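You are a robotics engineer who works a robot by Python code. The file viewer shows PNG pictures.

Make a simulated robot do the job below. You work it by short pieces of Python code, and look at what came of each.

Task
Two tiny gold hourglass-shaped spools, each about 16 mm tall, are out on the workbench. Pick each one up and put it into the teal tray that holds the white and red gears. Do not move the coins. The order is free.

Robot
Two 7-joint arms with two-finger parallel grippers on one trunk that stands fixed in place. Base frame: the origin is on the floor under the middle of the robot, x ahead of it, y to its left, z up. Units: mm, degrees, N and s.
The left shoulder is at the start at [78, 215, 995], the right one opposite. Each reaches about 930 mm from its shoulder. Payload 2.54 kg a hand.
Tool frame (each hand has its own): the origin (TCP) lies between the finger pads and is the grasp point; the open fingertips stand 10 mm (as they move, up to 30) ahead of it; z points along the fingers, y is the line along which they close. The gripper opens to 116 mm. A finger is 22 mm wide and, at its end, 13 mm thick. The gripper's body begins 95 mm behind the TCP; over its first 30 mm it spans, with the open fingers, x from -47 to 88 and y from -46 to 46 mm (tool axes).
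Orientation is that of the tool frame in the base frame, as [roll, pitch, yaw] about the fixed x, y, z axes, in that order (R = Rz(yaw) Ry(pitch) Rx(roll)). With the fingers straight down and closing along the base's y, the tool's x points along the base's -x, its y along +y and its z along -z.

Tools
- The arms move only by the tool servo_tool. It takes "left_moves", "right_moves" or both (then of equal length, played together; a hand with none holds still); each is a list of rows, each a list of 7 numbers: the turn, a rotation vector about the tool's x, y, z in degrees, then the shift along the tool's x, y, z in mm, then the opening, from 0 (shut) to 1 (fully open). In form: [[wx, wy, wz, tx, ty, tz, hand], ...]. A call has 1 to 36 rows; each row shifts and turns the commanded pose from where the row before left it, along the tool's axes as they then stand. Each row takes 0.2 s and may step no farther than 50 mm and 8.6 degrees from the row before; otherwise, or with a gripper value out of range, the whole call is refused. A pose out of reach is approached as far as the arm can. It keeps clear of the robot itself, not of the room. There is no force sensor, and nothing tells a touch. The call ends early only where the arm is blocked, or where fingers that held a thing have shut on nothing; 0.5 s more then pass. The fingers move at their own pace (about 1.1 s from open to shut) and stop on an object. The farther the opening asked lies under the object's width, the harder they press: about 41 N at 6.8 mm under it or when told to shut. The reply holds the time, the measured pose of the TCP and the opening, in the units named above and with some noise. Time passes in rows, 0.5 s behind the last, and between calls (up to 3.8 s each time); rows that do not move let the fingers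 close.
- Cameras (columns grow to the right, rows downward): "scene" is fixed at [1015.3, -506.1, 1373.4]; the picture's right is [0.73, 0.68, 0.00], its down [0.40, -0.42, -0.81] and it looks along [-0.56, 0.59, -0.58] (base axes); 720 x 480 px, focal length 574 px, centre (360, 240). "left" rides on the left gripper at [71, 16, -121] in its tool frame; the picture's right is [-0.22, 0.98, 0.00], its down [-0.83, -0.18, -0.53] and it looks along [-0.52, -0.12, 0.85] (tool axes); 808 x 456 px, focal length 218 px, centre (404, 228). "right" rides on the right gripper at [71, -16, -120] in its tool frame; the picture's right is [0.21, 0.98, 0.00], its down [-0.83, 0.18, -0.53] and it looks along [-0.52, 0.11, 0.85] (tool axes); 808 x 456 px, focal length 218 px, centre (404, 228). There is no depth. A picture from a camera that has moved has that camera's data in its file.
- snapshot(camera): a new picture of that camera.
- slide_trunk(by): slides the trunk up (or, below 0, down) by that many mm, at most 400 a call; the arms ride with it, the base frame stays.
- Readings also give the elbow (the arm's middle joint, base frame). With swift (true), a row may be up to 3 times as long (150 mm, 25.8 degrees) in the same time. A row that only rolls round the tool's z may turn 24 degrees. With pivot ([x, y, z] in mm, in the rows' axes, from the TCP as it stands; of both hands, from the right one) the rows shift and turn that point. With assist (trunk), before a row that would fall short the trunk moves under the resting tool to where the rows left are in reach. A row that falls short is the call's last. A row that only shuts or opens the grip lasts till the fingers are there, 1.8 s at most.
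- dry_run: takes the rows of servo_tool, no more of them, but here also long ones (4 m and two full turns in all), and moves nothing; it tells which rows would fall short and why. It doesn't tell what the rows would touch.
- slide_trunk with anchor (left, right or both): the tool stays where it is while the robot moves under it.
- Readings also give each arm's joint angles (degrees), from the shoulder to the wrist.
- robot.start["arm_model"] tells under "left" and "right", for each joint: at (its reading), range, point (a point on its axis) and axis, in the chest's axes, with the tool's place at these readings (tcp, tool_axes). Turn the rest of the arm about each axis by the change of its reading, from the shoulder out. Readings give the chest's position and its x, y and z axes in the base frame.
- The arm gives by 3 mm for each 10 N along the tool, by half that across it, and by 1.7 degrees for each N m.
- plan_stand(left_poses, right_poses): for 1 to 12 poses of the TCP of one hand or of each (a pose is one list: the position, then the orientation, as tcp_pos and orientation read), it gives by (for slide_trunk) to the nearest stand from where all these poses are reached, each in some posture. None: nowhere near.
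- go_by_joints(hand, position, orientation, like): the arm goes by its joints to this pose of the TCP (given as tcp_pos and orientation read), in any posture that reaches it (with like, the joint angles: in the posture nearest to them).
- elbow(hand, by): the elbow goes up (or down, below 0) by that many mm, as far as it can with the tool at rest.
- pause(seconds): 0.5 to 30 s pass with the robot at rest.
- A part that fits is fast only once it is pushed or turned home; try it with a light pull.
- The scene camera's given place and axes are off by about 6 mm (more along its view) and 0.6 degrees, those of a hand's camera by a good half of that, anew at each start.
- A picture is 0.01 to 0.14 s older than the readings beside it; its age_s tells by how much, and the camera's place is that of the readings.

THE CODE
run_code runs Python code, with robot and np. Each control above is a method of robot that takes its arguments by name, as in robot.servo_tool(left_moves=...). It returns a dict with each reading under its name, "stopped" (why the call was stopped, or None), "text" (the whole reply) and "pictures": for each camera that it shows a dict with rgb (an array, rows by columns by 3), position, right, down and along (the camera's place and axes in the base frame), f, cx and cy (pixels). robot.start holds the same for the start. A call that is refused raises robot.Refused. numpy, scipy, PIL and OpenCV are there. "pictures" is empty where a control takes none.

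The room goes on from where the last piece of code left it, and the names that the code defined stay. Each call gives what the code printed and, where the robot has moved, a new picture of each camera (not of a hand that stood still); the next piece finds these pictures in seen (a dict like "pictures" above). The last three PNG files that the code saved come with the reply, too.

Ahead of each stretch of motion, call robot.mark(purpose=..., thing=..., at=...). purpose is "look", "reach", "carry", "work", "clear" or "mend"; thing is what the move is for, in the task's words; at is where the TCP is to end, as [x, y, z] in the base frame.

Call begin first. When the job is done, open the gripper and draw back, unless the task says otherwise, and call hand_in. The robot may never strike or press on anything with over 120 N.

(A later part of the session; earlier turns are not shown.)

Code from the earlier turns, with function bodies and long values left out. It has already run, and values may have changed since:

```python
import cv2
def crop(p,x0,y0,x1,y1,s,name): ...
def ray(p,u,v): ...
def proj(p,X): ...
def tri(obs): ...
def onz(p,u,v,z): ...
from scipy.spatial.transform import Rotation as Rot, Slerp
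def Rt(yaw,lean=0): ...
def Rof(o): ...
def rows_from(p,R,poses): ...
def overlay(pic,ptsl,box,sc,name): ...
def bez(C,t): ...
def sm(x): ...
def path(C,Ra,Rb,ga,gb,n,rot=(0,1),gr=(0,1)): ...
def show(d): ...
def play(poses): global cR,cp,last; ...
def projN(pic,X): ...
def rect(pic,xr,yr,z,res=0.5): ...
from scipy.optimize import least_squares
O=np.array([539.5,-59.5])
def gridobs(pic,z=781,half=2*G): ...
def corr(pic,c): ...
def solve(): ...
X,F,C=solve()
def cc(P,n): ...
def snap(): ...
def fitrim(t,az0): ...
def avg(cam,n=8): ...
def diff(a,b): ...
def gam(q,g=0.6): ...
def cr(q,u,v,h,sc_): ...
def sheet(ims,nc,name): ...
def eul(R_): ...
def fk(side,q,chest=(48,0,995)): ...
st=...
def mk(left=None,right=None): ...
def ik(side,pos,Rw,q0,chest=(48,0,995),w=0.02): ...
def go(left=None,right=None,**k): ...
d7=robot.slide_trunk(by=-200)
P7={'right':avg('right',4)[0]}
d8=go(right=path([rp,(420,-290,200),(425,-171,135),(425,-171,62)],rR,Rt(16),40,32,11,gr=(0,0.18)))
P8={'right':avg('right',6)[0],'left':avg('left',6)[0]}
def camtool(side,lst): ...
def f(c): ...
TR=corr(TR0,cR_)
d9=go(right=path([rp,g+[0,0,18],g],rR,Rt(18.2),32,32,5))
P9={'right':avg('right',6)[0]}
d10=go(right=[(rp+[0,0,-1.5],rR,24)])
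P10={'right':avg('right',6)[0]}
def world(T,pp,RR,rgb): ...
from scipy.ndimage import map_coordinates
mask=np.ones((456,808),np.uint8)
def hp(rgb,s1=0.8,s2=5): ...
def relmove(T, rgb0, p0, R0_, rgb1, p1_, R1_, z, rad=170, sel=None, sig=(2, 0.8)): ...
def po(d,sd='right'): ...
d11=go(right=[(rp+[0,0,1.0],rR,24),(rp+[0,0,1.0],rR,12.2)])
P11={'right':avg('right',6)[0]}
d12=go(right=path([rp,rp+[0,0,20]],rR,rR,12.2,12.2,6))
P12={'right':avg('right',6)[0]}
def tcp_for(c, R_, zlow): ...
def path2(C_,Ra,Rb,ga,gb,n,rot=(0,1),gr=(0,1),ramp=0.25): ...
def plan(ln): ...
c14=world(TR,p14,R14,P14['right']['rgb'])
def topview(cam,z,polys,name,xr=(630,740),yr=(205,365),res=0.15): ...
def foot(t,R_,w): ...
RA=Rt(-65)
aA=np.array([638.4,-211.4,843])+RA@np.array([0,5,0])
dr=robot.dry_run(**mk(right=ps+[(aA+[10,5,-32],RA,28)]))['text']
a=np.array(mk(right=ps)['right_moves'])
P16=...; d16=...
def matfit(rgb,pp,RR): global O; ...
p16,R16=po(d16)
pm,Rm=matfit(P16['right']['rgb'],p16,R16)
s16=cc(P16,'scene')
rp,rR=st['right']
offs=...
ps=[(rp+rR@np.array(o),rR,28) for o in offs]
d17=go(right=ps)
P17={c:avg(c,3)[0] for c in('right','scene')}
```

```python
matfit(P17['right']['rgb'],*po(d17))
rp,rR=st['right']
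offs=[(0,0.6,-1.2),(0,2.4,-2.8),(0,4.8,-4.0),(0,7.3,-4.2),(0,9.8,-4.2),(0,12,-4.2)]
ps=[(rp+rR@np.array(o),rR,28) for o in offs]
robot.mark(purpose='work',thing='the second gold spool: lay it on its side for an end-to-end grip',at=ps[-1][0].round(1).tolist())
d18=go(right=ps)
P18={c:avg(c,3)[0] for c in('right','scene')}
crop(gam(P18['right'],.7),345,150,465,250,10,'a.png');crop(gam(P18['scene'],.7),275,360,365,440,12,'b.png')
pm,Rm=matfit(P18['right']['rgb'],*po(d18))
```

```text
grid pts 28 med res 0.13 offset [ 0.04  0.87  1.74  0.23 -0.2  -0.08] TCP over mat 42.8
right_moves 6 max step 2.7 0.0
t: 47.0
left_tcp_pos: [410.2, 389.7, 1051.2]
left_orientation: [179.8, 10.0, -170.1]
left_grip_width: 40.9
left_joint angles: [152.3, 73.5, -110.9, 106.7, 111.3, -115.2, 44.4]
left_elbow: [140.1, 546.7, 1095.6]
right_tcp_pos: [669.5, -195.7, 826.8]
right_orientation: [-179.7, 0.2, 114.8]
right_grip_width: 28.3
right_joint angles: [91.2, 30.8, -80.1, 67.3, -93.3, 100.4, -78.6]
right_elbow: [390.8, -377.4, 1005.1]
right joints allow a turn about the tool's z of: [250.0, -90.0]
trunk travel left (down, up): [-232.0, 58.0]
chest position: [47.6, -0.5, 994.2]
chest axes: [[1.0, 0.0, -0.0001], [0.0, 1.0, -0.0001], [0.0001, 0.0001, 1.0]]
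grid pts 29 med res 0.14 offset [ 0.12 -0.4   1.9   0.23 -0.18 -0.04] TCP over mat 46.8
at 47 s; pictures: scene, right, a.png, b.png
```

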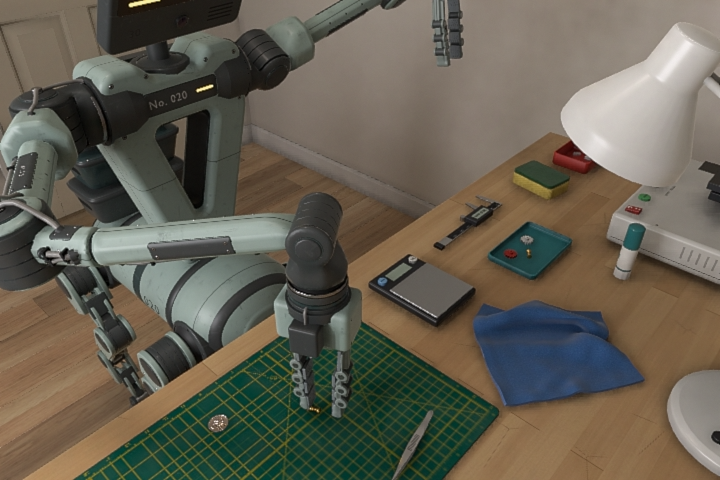

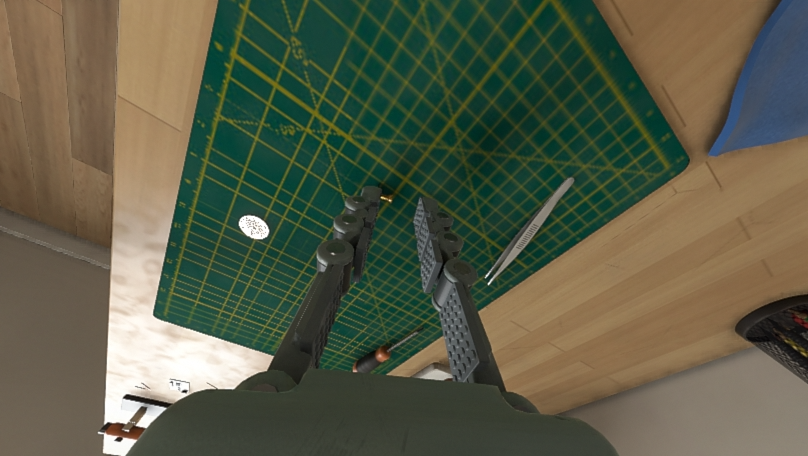

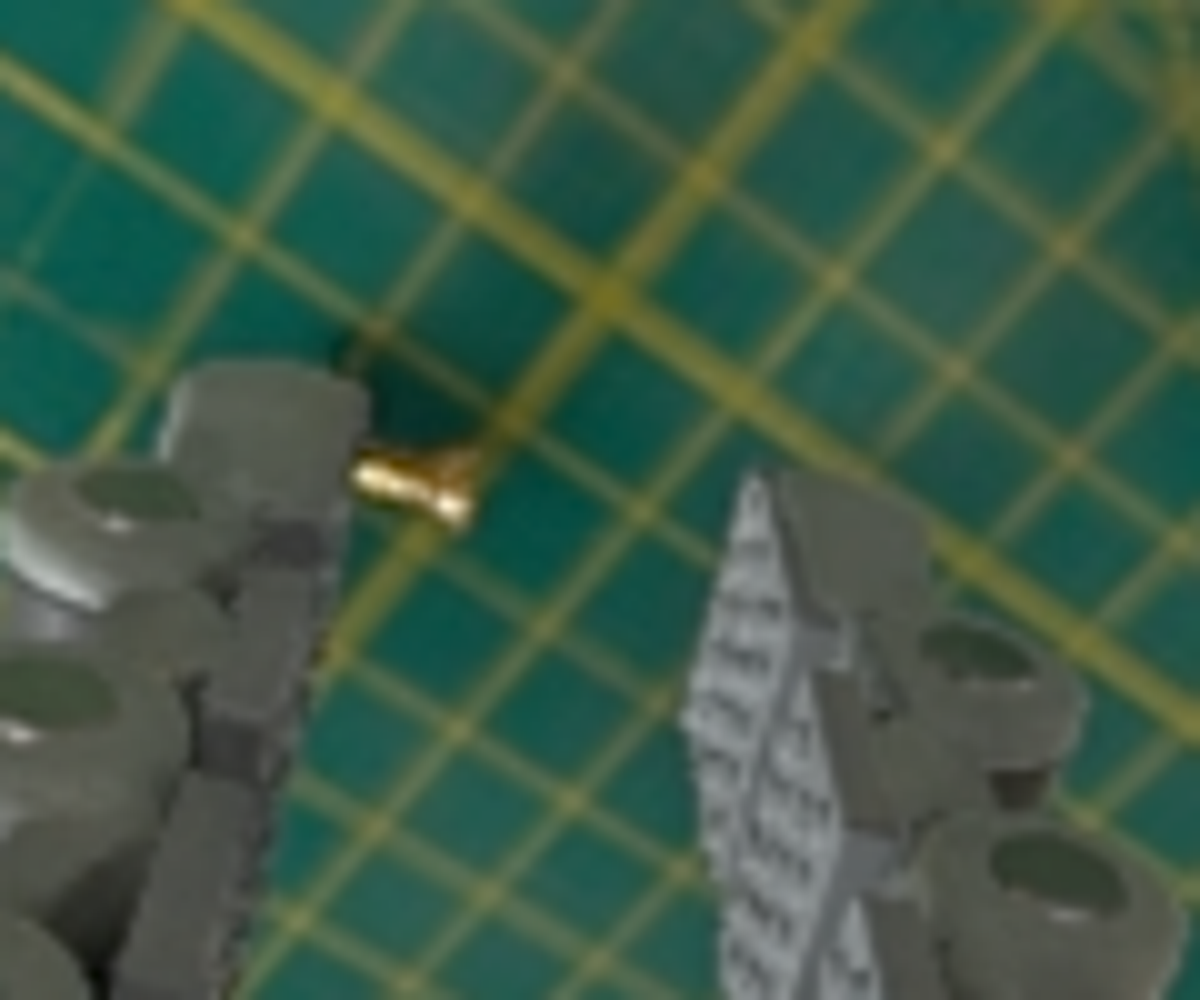

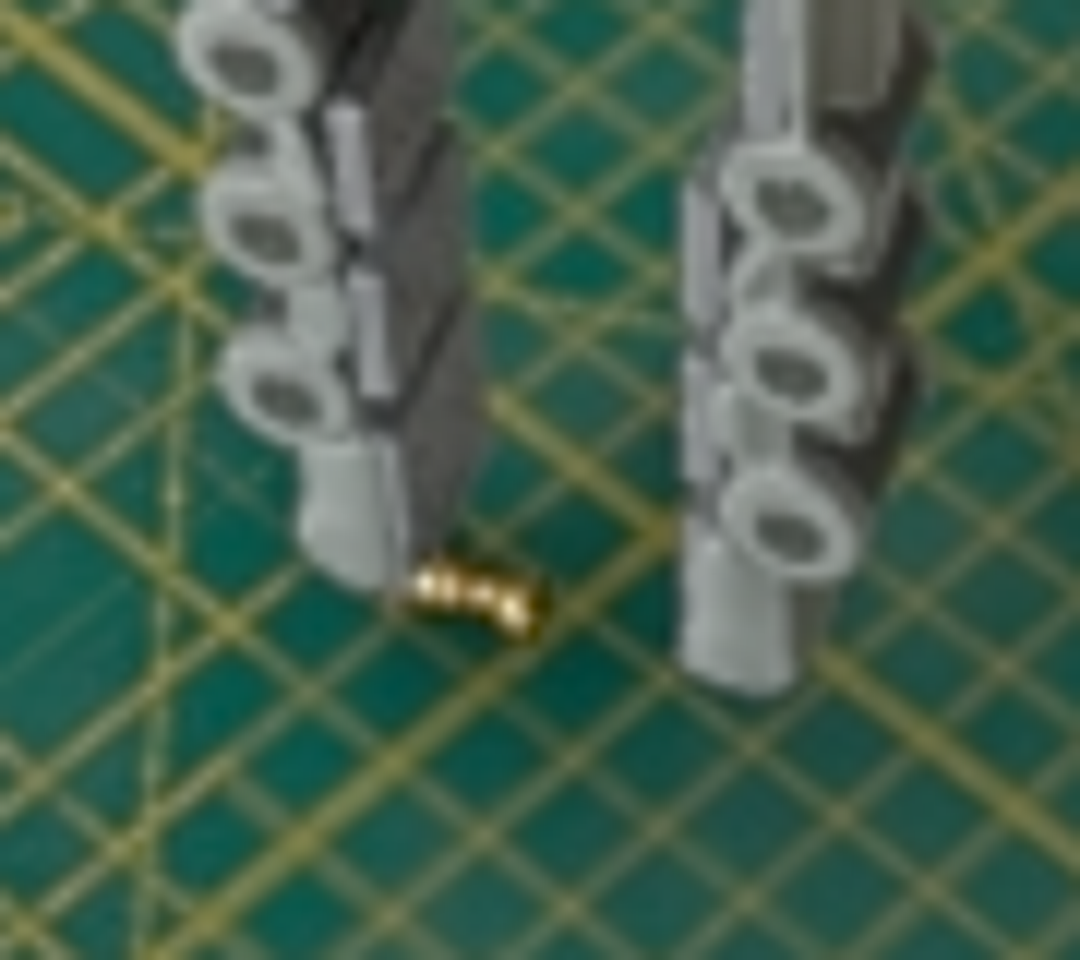

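```python
p18,R18=po(d18);s18=cc(P18,'scene')
e=onz(TR,345+47.6,150+49.3,42);m_=onz(TR,345+36.2,150+47.2,42);print(e,m_,np.degrees(np.arctan2(e[0]-m_[0],e[1]-m_[1])))
a=onz(s18,275+410/12,360+582/12,785.7);b=onz(s18,275+542/12,360+611/12,785.5);print((R18.T@(a-p18)).round(1),(R18.T@(b-p18)).round(1))
print((Rm.T@(a-pm)).round(1),(Rm.T@(b-pm)).round(1))
print('first spool',onz(s18,528.5,254,786.5))
crop(gam(P18['scene'],.7),470,180,600,290,8,'b.png')
```

```text
[-1.4 -4.7 42. ] [ -1.5 -13.8  42. ] 0.6295986084102674
[ -2.3 -19.3  41.2] [-1.3 -5.  41.3]
[ -2.  -19.4  43. ] [-1.  -5.1 43.2]
first spool [692.1 265.2 786.5]
at 47 s; pictures: b.png
```

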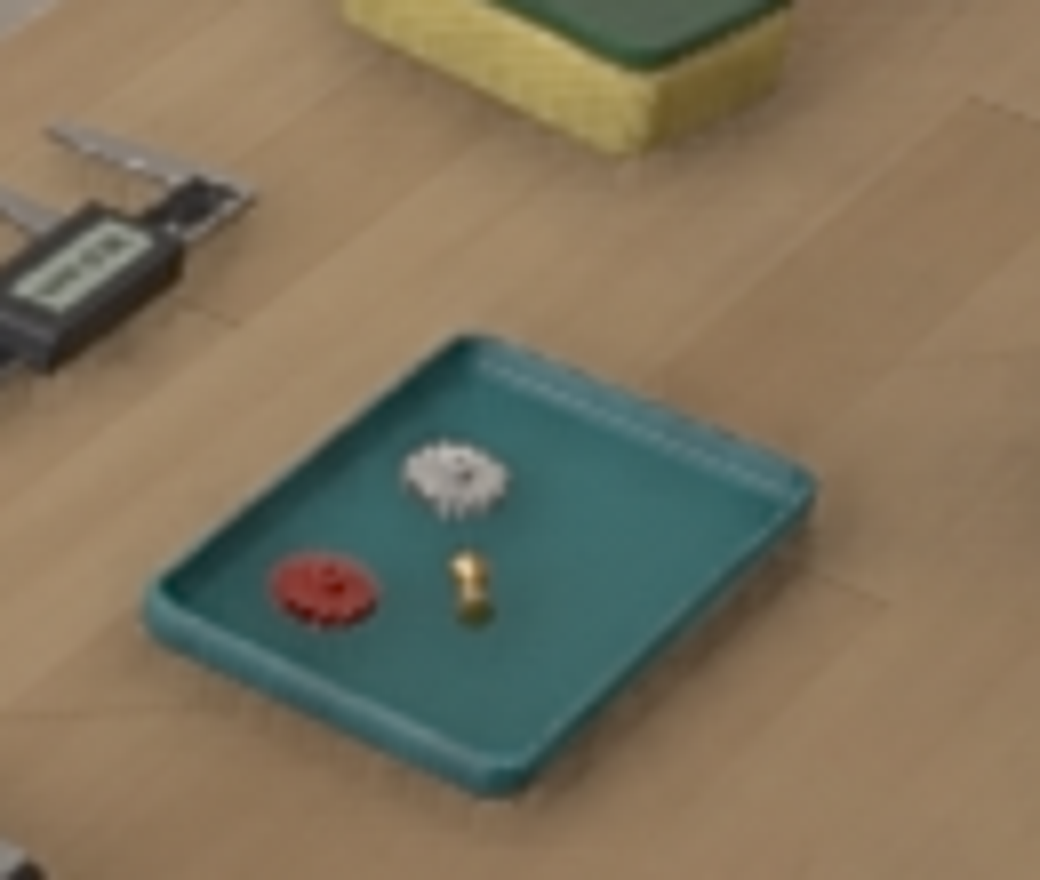

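```python
def relmove2(T,rgb0,p0,R0_,rgb1,p1_,R1_,z,sel,ratio):
    vv,uu=np.nonzero(mask)
    c0=world(T,p0,R0_,None);D=c0['along']+np.outer((uu+.5-T['cx'])/T['f'],c0['right'])+np.outer((vv+.5-T['cy'])/T['f'],c0['down'])
    W=c0['position']+D*((z-c0['position'][2])/D[:,2])[:,None];ok=(D[:,2]<0)&sel(W)&((uu<515)|(vv>250))
    u,v=projN(world(T,p1_,R1_,None),W);ok&=map_coordinates(cv2.erode(mask,np.ones((21,21),np.uint8)),[v,u],order=0)>0
    W,uu,vv=W[ok],uu[ok],vv[ok];x=np.zeros(6)
    for s1 in (2,0.8):
        a,b=hp(rgb0,s1,3*s1),hp(rgb1,s1*ratio,3*s1*ratio)
        def f(x):
            u,v=projN(world(T,p1_+x[:3],Rot.from_rotvec(x[3:],degrees=True).as_matrix()@R1_,None),W)
            return map_coordinates(b,[v-.5,u-.5],order=1)-a[vv,uu]
        def J(x): return np.stack([(f(x+h)-f(x-h))/(2*h.sum()) for h in np.diag([.15,.15,.15,.05,.05,.05])],1)
        so=least_squares(f,x,jac=J,loss='soft_l1',f_scale=0.01,max_nfev=40);x=so.x
    print('n',len(W),'rms',np.std(so.fun).round(4),'signal',np.std(a[vv,uu]).round(4),'pos',(p1_+x[:3]).round(2),'rot',x[3:].round(2))
sel=lambda W:(np.linalg.norm(W[:,:2]-[425,-172],axis=1)<300)&(np.linalg.norm(W[:,:2]-[425,-172],axis=1)>30)
for P_,d_ in((P8,d8),(P9,d9),(P10,d10),(P11,d11),(P12,d12)):
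    print(d_['right_tcp_pos'],end=' ');relmove2(TR,P7['right']['rgb'],*po(d7),P_['right']['rgb'],*po(d_),0,sel,2.2)
```

```text
[427.4, -169.1, 63.6] n 7330 rms 0.0201 signal 0.0254 pos [ 425.4  -172.66   62.77] rot [0.12 0.19 0.04]
[425.7, -172.2, 29.4] n 6183 rms 0.0249 signal 0.0259 pos [ 423.85 -174.57   30.85] rot [ 0.15  0.05 -0.02]
[426.6, -173.6, 29.6] n 6212 rms 0.0249 signal 0.0258 pos [ 424.79 -176.46   30.33] rot [ 0.12 -0.03  0.01]
[424.5, -171.7, 29.0] n 6120 rms 0.0249 signal 0.026 pos [ 422.56 -174.52   30.05] rot [ 0.05 -0.08 -0.02]
[424.3, -172.5, 51.1] n 6612 rms 0.0222 signal 0.0261 pos [ 422.39 -176.01   49.75] rot [0.1  0.01 0.09]
at 47 s; pictures: none, as the robot has not moved
```

```python
rp,rR=st['right'];g=rp+rR@np.array([-3.6,-12.7,15.3])
robot.mark(purpose='reach',thing='the second gold spool',at=g.round(1).tolist())
d19=go(right=path([rp,g+[0,0,15],g+[0,0,13],g],rR,rR,28,28,6))
P19={c:avg(c,3)[0] for c in('right','scene')}
w=d19['right_grip_width']/2
overlay({**TR,'rgb':gam(P19['right'],.7)['rgb']},[((x,y,30),'red') for x in(-10.3,0,10.3) for y in(-w,w)]+[((0,y,26.3),'cyan') for y in (-8,8)],(355,165,455,245),12,'a.png')
crop(gam(P19['scene'],.7),275,360,365,440,12,'b.png')
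pm,Rm=matfit(P19['right']['rgb'],*po(d19))
```

```text
right_moves 6 max step 5.9 0.0
t: 48.5
left_tcp_pos: [410.1, 389.7, 1051.2]
left_orientation: [179.8, 10.0, -170.1]
left_grip_width: 40.9
left_joint angles: [152.3, 73.5, -110.9, 106.7, 111.4, -115.2, 44.4]
left_elbow: [140.1, 546.7, 1095.6]
right_tcp_pos: [659.7, -206.6, 813.3]
right_orientation: [-179.7, 0.2, 114.9]
right_grip_width: 28.3
right_joint angles: [89.7, 33.6, -80.3, 71.1, -93.5, 99.3, -77.7]
right_elbow: [379.9, -391.7, 996.8]
right joints allow a turn about the tool's z of: [250.0, -90.0]
trunk travel left (down, up): [-232.0, 58.0]
chest position: [47.6, -0.6, 994.3]
chest axes: [[1.0, 0.0, 0.0], [0.0, 1.0, -0.0001], [0.0, 0.0001, 1.0]]
grid pts 26 med res 0.11 offset [ 0.58  1.01  1.28  0.21 -0.23 -0.12] TCP over mat 32.7
at 48 s; pictures: scene, right, a.png, b.png
```

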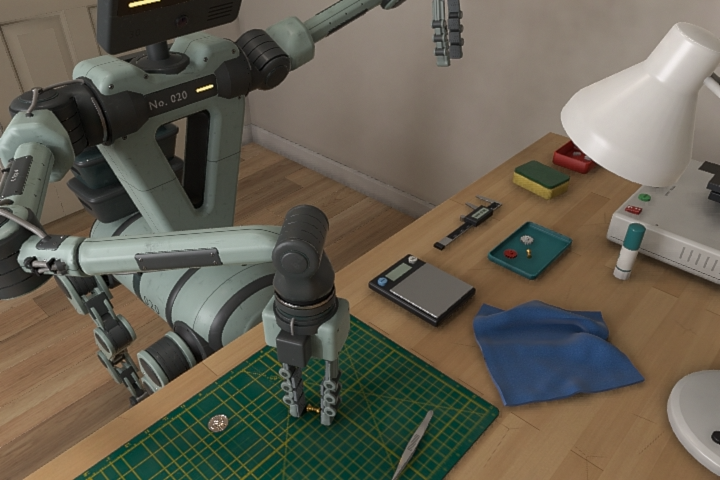

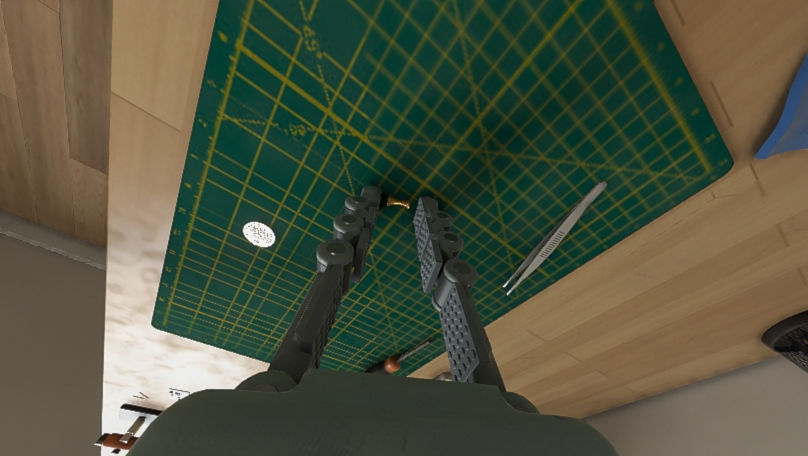

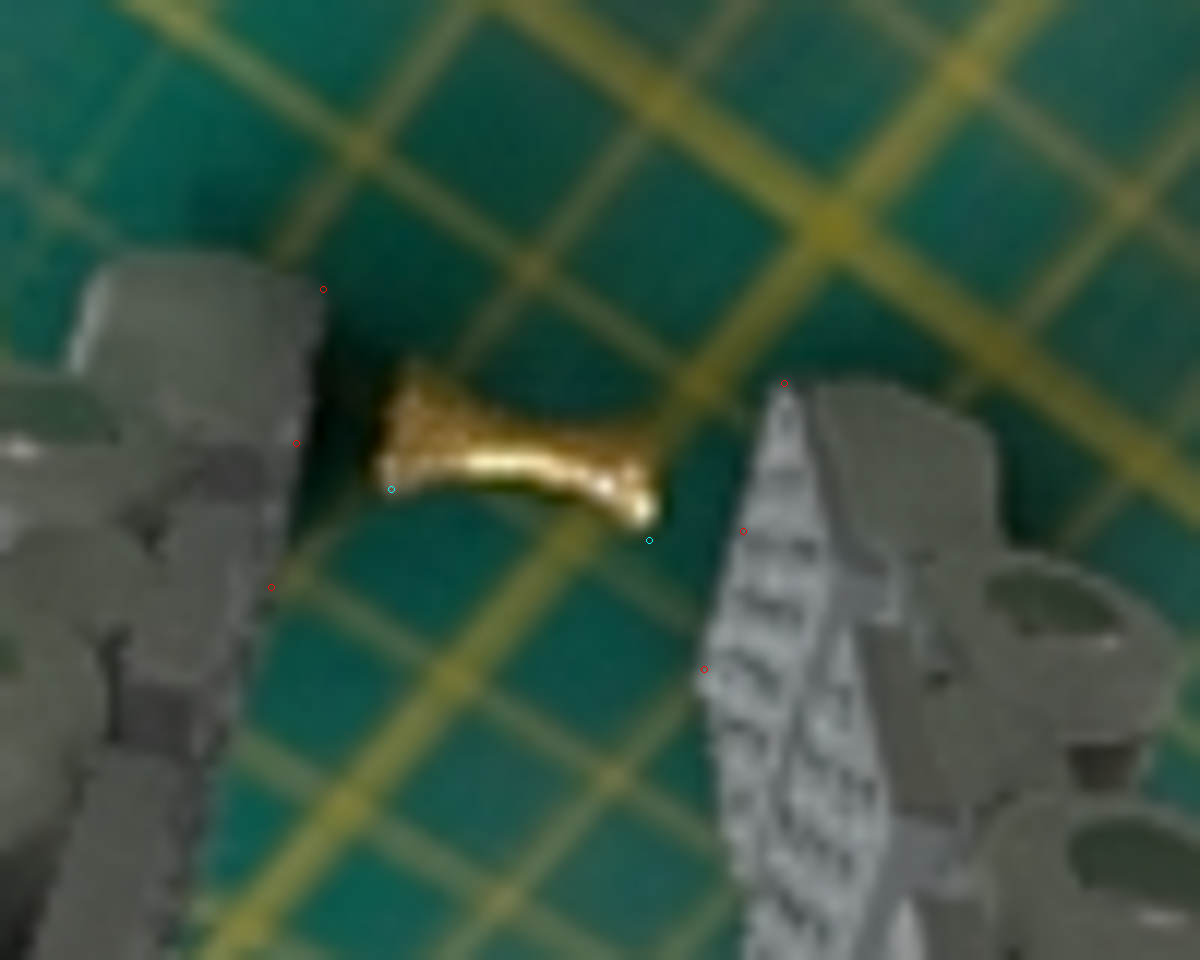

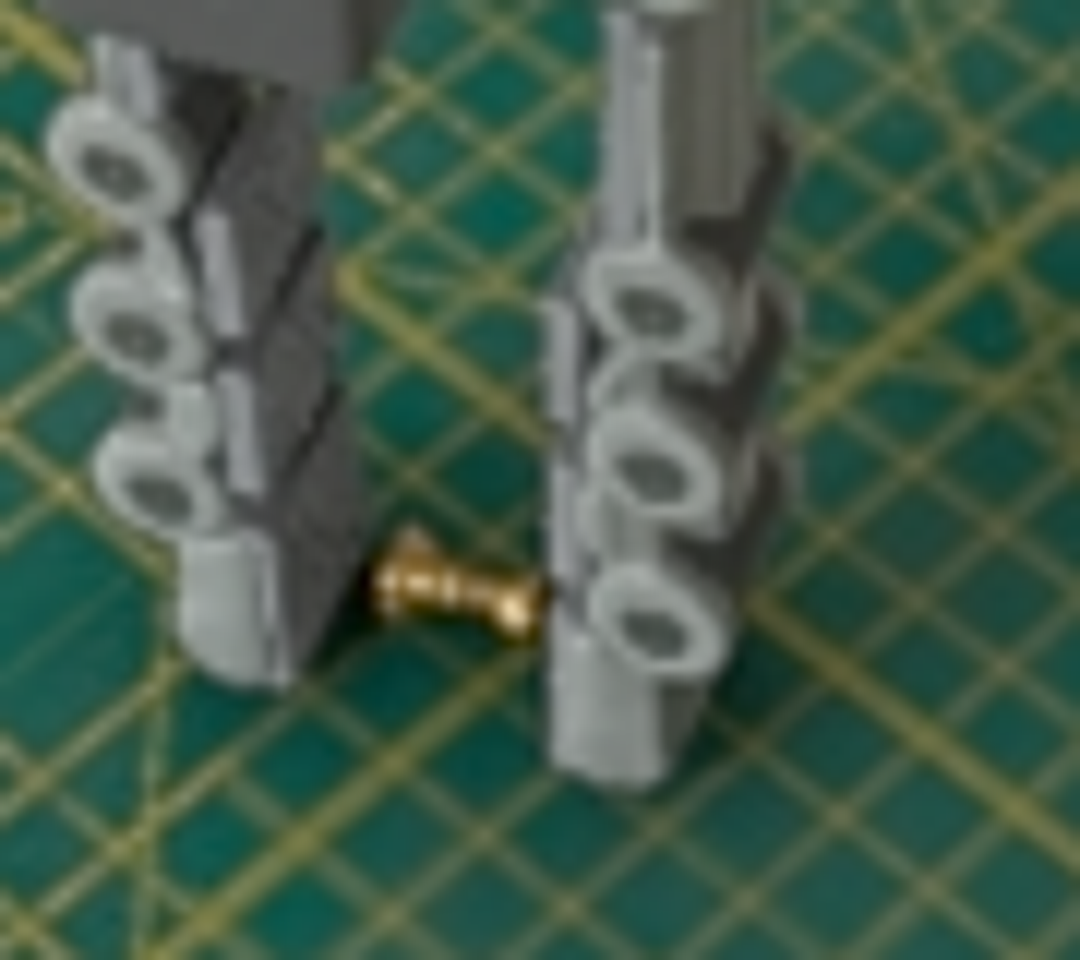

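```python
rp,rR=st['right'];g=rp+rR@np.array([0.6,0,1.9])
d20=go(right=[(g,rR,23)])
q=robot.snapshot(camera='right')['pictures']['right']
pm,Rm=matfit(q['rgb'],*po(d20))
if pm[2]-X[20]<31.4:
    d21=go(right=[(g,rR,12.2)])
P21={c:avg(c,3)[0] for c in('right','scene')}
crop(gam(P21['right'],.6),355,165,455,245,12,'a.png');crop(gam(P21['scene'],.7),275,360,365,440,12,'b.png')
```

```text
right_moves 1 max step 2.0 0.0
t: 49.2
left_tcp_pos: [409.7, 389.7, 1051.3]
left_orientation: [179.8, 10.0, -170.1]
left_grip_width: 40.9
left_joint angles: [152.3, 73.5, -110.9, 106.7, 111.3, -115.2, 44.4]
left_elbow: [140.1, 546.7, 1095.6]
right_tcp_pos: [659.8, -206.4, 812.8]
right_orientation: [179.9, 0.0, 115.0]
right_grip_width: 21.4
right_joint angles: [89.5, 33.8, -80.1, 71.3, -93.5, 98.9, -77.7]
right_elbow: [379.9, -392.8, 994.1]
right joints allow a turn about the tool's z of: [250.0, -90.0]
trunk travel left (down, up): [-232.0, 58.0]
chest position: [47.2, -0.5, 994.3]
chest axes: [[1.0, 0.0, 0.0006], [0.0, 1.0, -0.0001], [-0.0006, 0.0001, 1.0]]
grid pts 28 med res 0.14 offset [ 0.22  1.27  0.92  0.24 -0.13 -0.2 ] TCP over mat 31.8
at 49 s; pictures: scene, right, a.png, b.png
```

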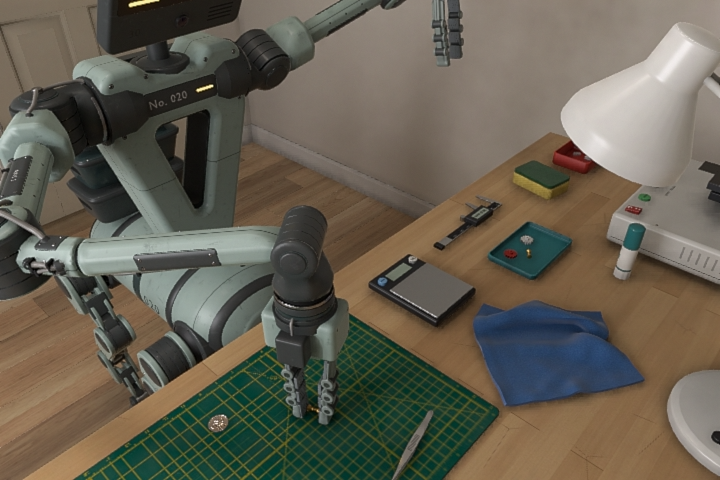

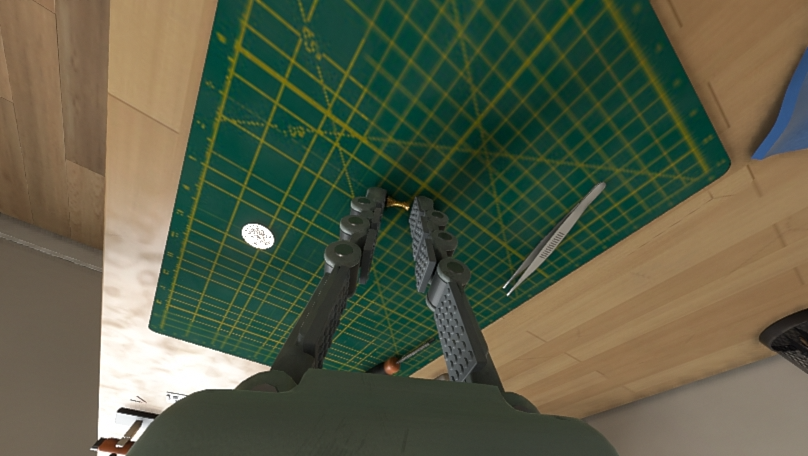

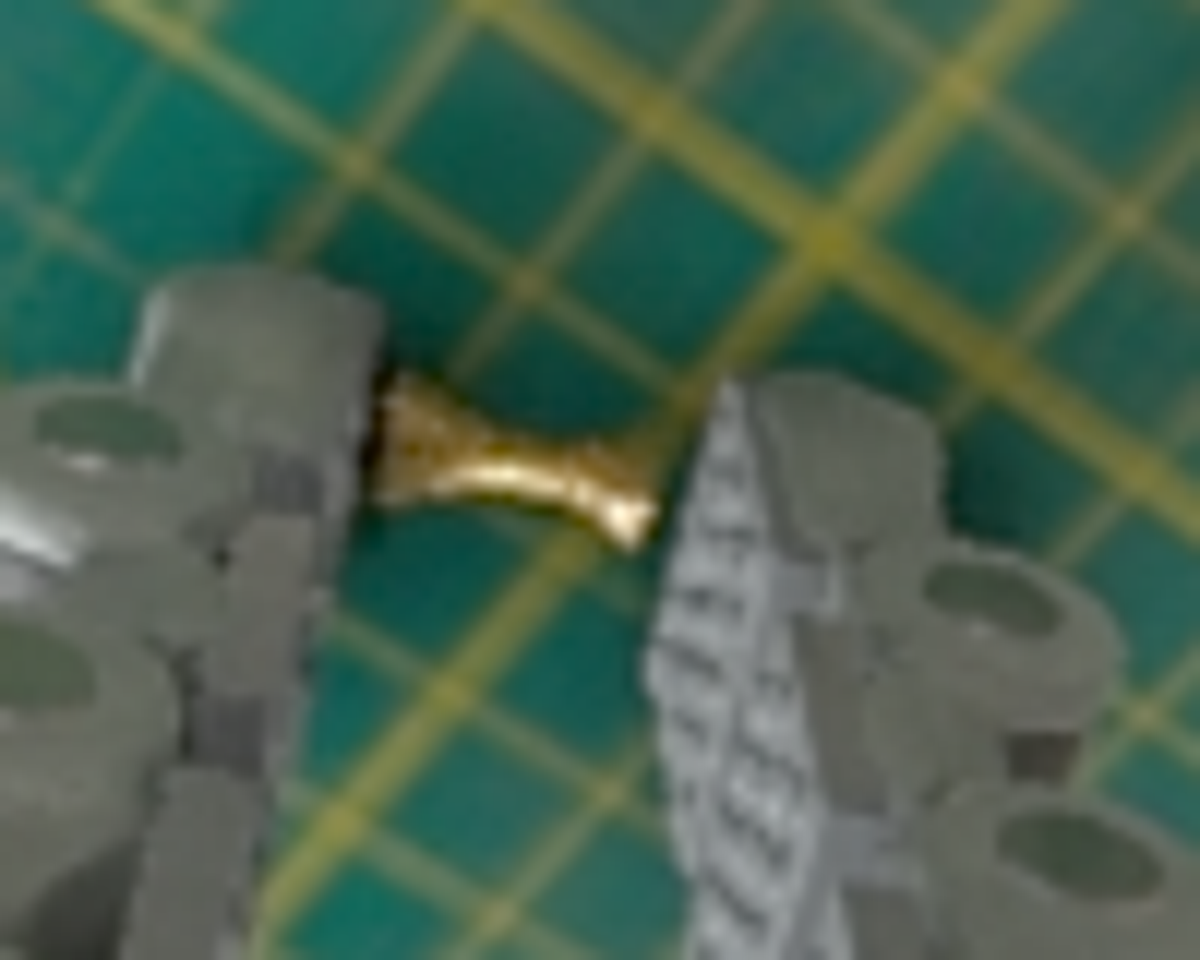

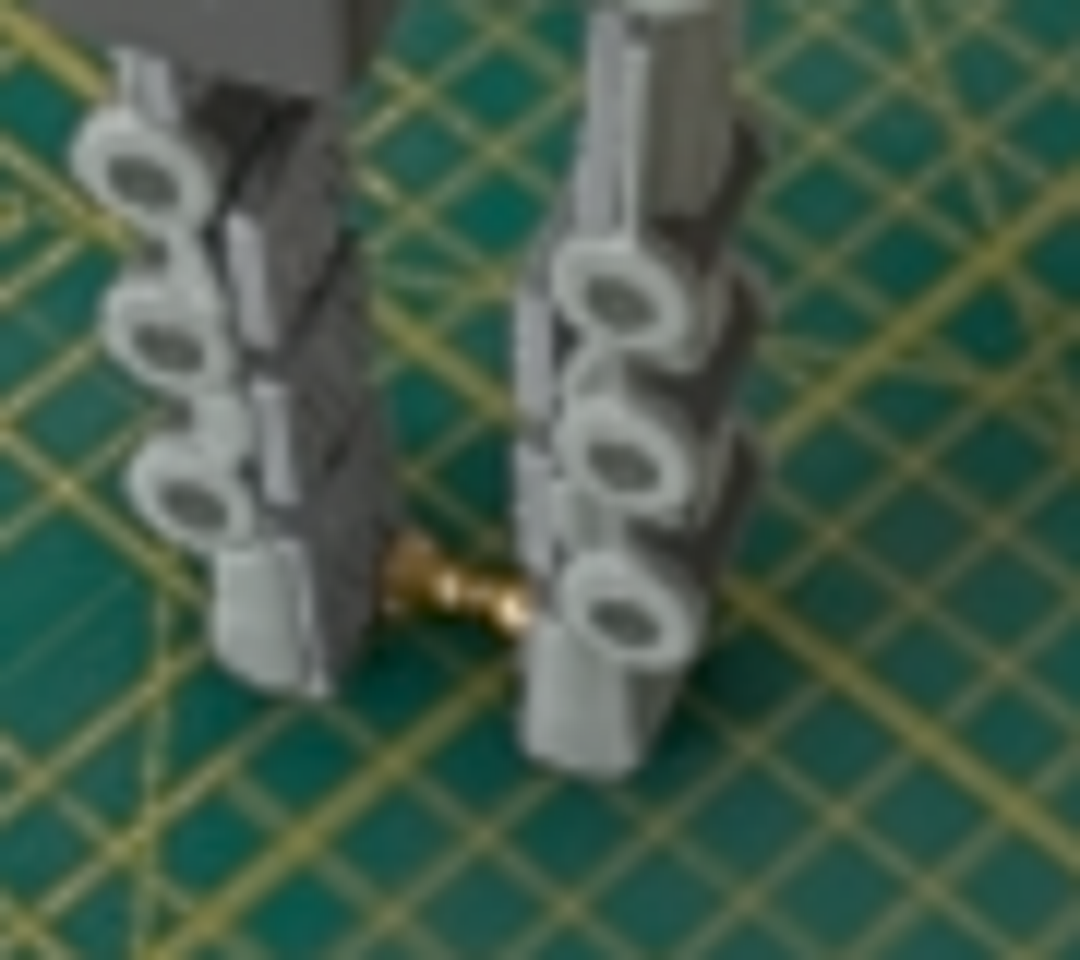

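```python
rp,rR=st['right']
d21=go(right=[(rp+[0,0,1.1],rR,23),(rp+[0,0,1.1],rR,12.2)])
P21={c:avg(c,3)[0] for c in('right','scene')}
crop(gam(P21['right'],.6),355,165,455,245,12,'a.png')
pm,Rm=matfit(P21['right']['rgb'],*po(d21))
rp,rR=st['right']
for c,yw,ln in (((696,313),35,32),((696,313),35,34),((696,313),35,36),((697,305),35,32),((697,305),35,34)):
    R_=Rt(yw,ln);t=tcp_for(c,R_,784)
    ps=path2([rp,rp+[0,0,90],(630,-120,880),(620,150,885),t+[-10,-15,65],t+[0,0,25]],rR,R_,12.2,12.2,24,rot=(0.1,0.97),ramp=0.3)
    print(c,yw,ln,t.round(),robot.dry_run(**mk(right=ps+[(t,R_,12.2)]))['text'])
R_=Rt(35,35);t=tcp_for((696,316),R_,784)
topview(c14,788,foot(t,R_,22)+[[(688,261,0),(696,261,0),(696,269,0),(688,269,0)]],'b.png')
```

```text
right_moves 2 max step 1.1 0.0
t: 50.4
left_tcp_pos: [411.1, 389.4, 1051.2]
left_orientation: [179.8, 10.0, -170.1]
left_grip_width: 40.9
left_joint angles: [152.3, 73.5, -110.9, 106.7, 111.4, -115.2, 44.4]
left_elbow: [140.1, 546.7, 1095.6]
right_tcp_pos: [659.2, -206.7, 812.7]
right_orientation: [-180.0, 0.0, 114.8]
right_grip_width: 15.7
right_joint angles: [89.5, 33.8, -80.1, 71.4, -93.5, 99.0, -77.6]
right_elbow: [379.9, -392.8, 994.1]
right joints allow a turn about the tool's z of: [250.0, -90.0]
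trunk travel left (down, up): [-232.0, 58.0]
chest position: [47.3, -0.6, 994.2]
chest axes: [[1.0, 0.0, 0.0004], [0.0, 1.0, 0.0], [-0.0004, 0.0, 1.0]]
grid pts 26 med res 0.1 offset [ 0.17  1.95  0.7   0.21 -0.25 -0.02] TCP over mat 31.5
right_moves 25 max step 29.9 7.4
(696, 313) 35 32 [685. 305. 815.] right hand would fall short: row 22, 23 (row 22: joint 2 at its end (1 is at the shoulder); short by 5.0 mm and 1.0 degrees; no clear posture reaches the last pose from here; it does with the tool turned by [13.0, -4.0, 6.0] degrees about the base axes; with assist the robot looks for a place from which the rows are in reach)
right_moves 25 max step 29.8 7.5
(696, 313) 35 34 [684. 305. 815.] right hand would fall short: row 24 (row 24: joint 2 at its end (1 is at the shoulder); short by 4.0 mm and 0.0 degrees; no clear posture reaches the last pose from here; it does with the tool turned by [13.0, -4.0, 6.0] degrees about the base axes; with assist the robot looks for a place from which the rows are in reach)
right_moves 25 max step 29.8 7.5
(696, 313) 35 36 [683. 304. 814.] every row is in reach
right_moves 25 max step 29.5 7.4
(697, 305) 35 32 [686. 297. 815.] every row is in reach
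right_moves 25 max step 29.4 7.5
(697, 305) 35 34 [685. 297. 815.] every row is in reach
at 50 s; pictures: scene, right, a.png, b.png
```

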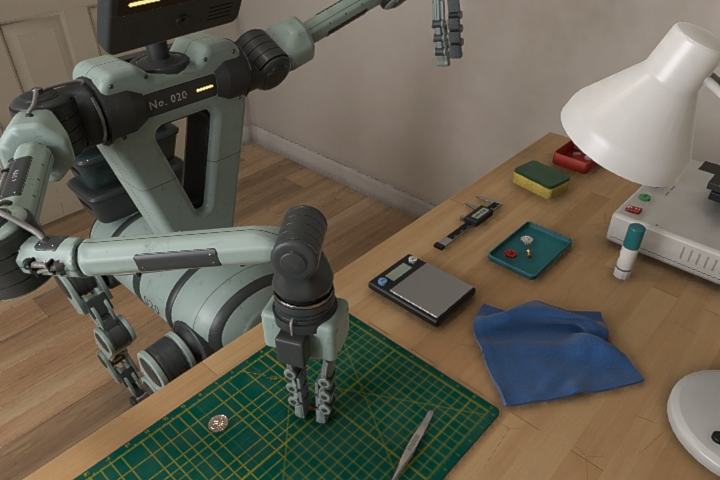

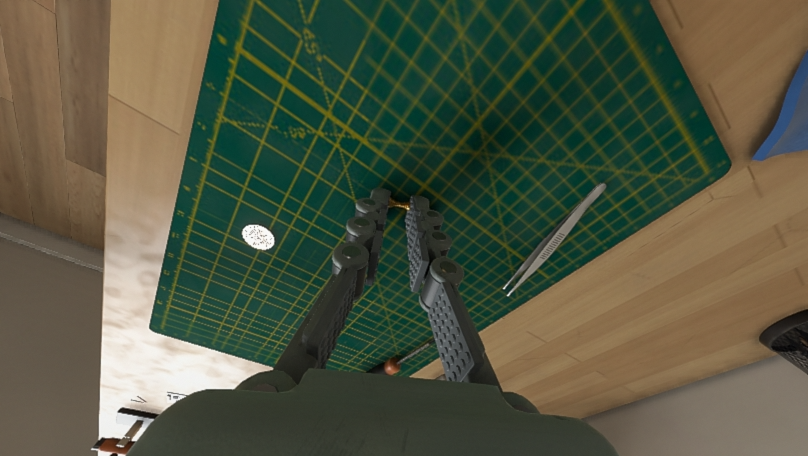

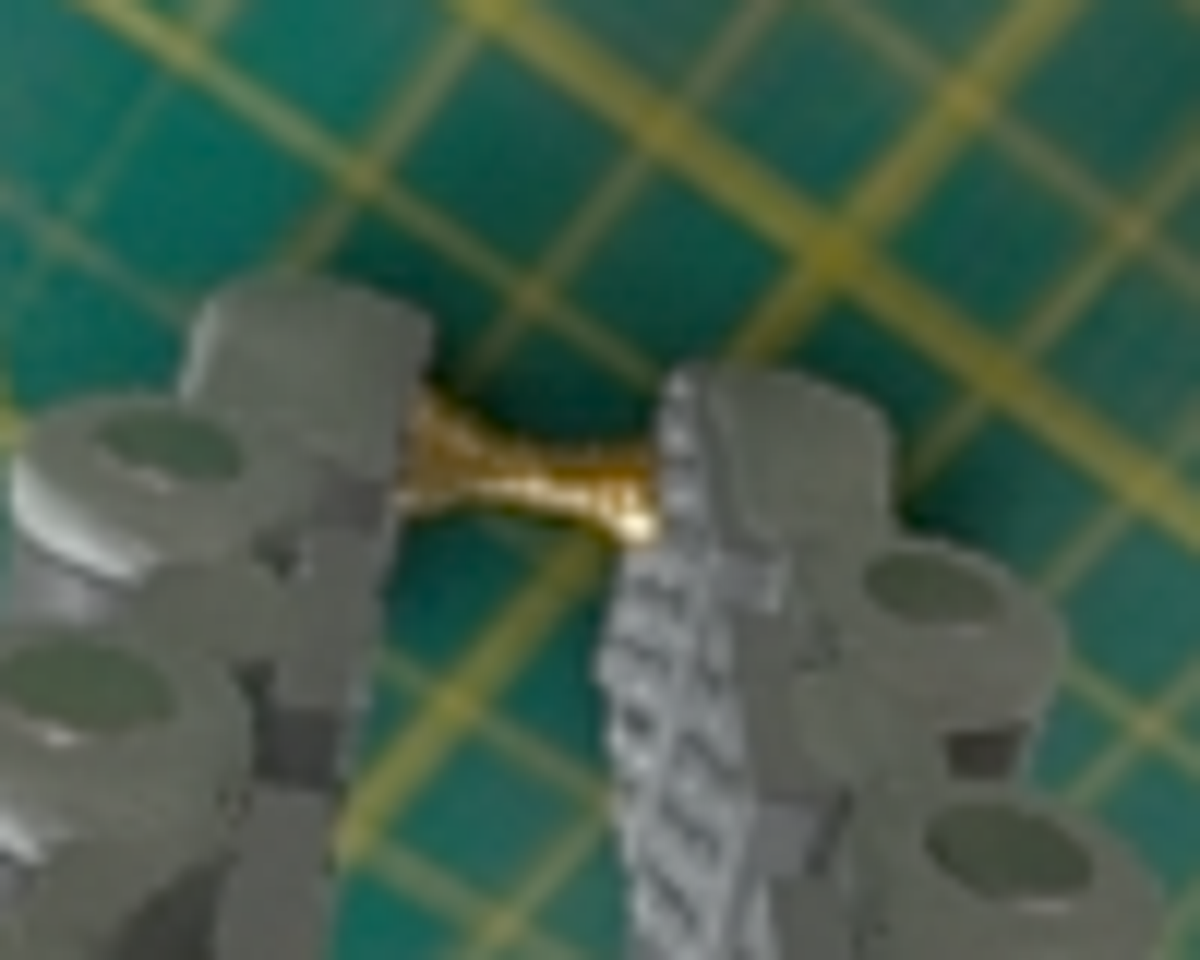

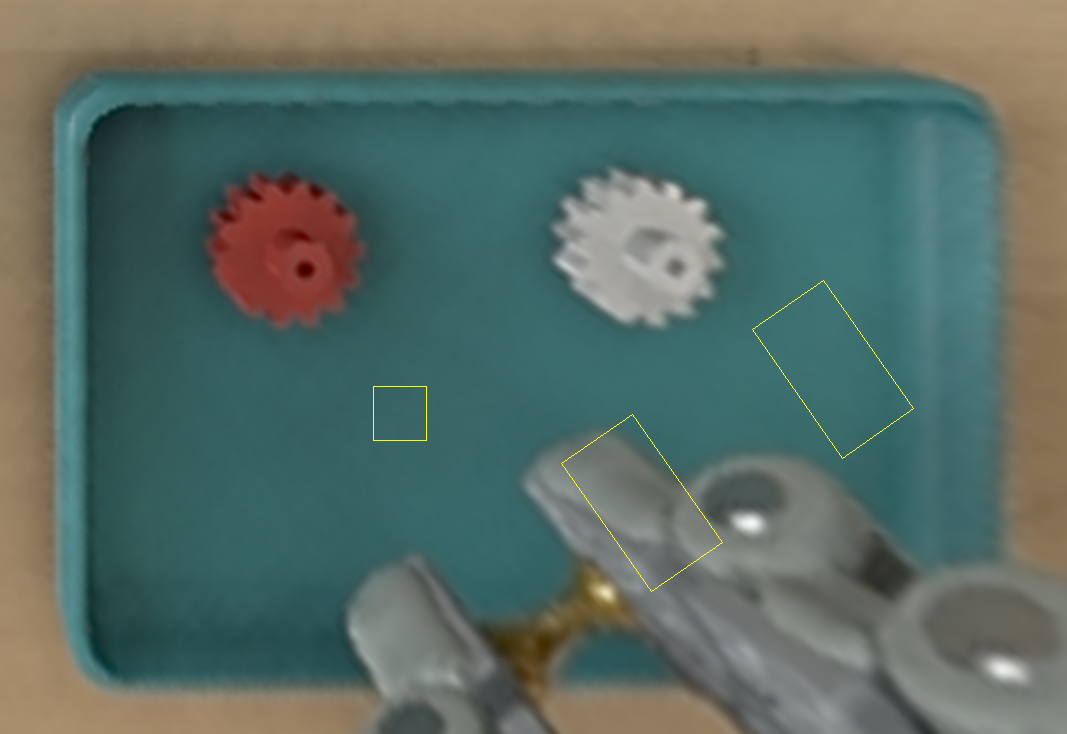

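```python
rp,rR=st['right'];Rp2=Rt(35,38);t2=tcp_for((697,317),Rp2,784.3)
ps=path2([rp,rp+[0,0,80],(635,-130,870),(620,150,880),t2+[-10,-15,60],t2+[0,0,25]],rR,Rp2,12.2,12.2,25,rot=(0.12,0.95),ramp=0.35)
print([q.round().tolist() for q,_,_ in ps])
dr=robot.dry_run(**mk(right=ps+[(t2,Rp2,12.2)]))['text'];print(dr)
if dr.startswith('every'):
    robot.mark(purpose='carry',thing='the second gold spool, to the teal tray',at=t2.round(1).tolist())
    d22=go(right=ps)
    P22={c:avg(c,4)[0] for c in('right','scene')}
    p22,R22=po(d22);c22=world(TR,p22,R22,P22['right']['rgb'])
    print('lowest corner',(p22+R22@np.array([11,0,30]))[2])
    topview(c22,787,foot(p22+[0,0,-25],R22,22),'a.png');crop(gam(P22['right'],.7),290,110,510,290,5,'b.png');crop(gam(P22['scene'],.7),470,180,600,290,8,'c.png')
```

```text
[[659.0, -205.0, 814.0], [658.0, -205.0, 822.0], [657.0, -201.0, 835.0], [655.0, -191.0, 849.0], [652.0, -172.0, 859.0], [649.0, -148.0, 865.0], [647.0, -121.0, 869.0], [645.0, -92.0, 872.0], [643.0, -63.0, 873.0], [642.0, -33.0, 874.0], [642.0, -3.0, 874.0], [642.0, 27.0, 874.0], [643.0, 57.0, 874.0], [645.0, 86.0, 874.0], [647.0, 116.0, 873.0], [649.0, 146.0, 872.0], [653.0, 175.0, 870.0], [657.0, 204.0, 868.0], [661.0, 231.0, 866.0], [667.0, 255.0, 862.0], [672.0, 275.0, 858.0], [677.0, 291.0, 853.0], [681.0, 302.0, 847.0], [683.0, 307.0, 841.0], [684.0, 308.0, 839.0]]
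right_moves 26 max step 29.8 7.6
every row is in reach
right_moves 25 max step 29.8 7.6
t: 55.9
left_tcp_pos: [411.3, 389.4, 1051.1]
left_orientation: [179.8, 10.0, -170.1]
left_grip_width: 40.9
left_joint angles: [152.3, 73.5, -110.8, 106.7, 111.3, -115.2, 44.4]
left_elbow: [140.1, 546.7, 1095.6]
right_tcp_pos: [686.3, 308.2, 838.6]
right_orientation: [180.0, 38.0, -144.9]
right_grip_width: 15.7
right_joint angles: [92.1, -21.2, -87.3, 41.8, -109.7, 59.6, -147.1]
right_elbow: [398.6, -68.9, 1005.6]
right joints allow a turn about the tool's z of: [320.0, -20.0]
trunk travel left (down, up): [-232.0, 58.0]
chest position: [47.6, -0.6, 994.3]
chest axes: [[1.0, 0.0, 0.0], [0.0, 1.0, 0.0], [0.0, 0.0, 1.0]]
lowest corner 808.1874011632161
at 56 s; pictures: scene, right, a.png, b.png, c.png
```

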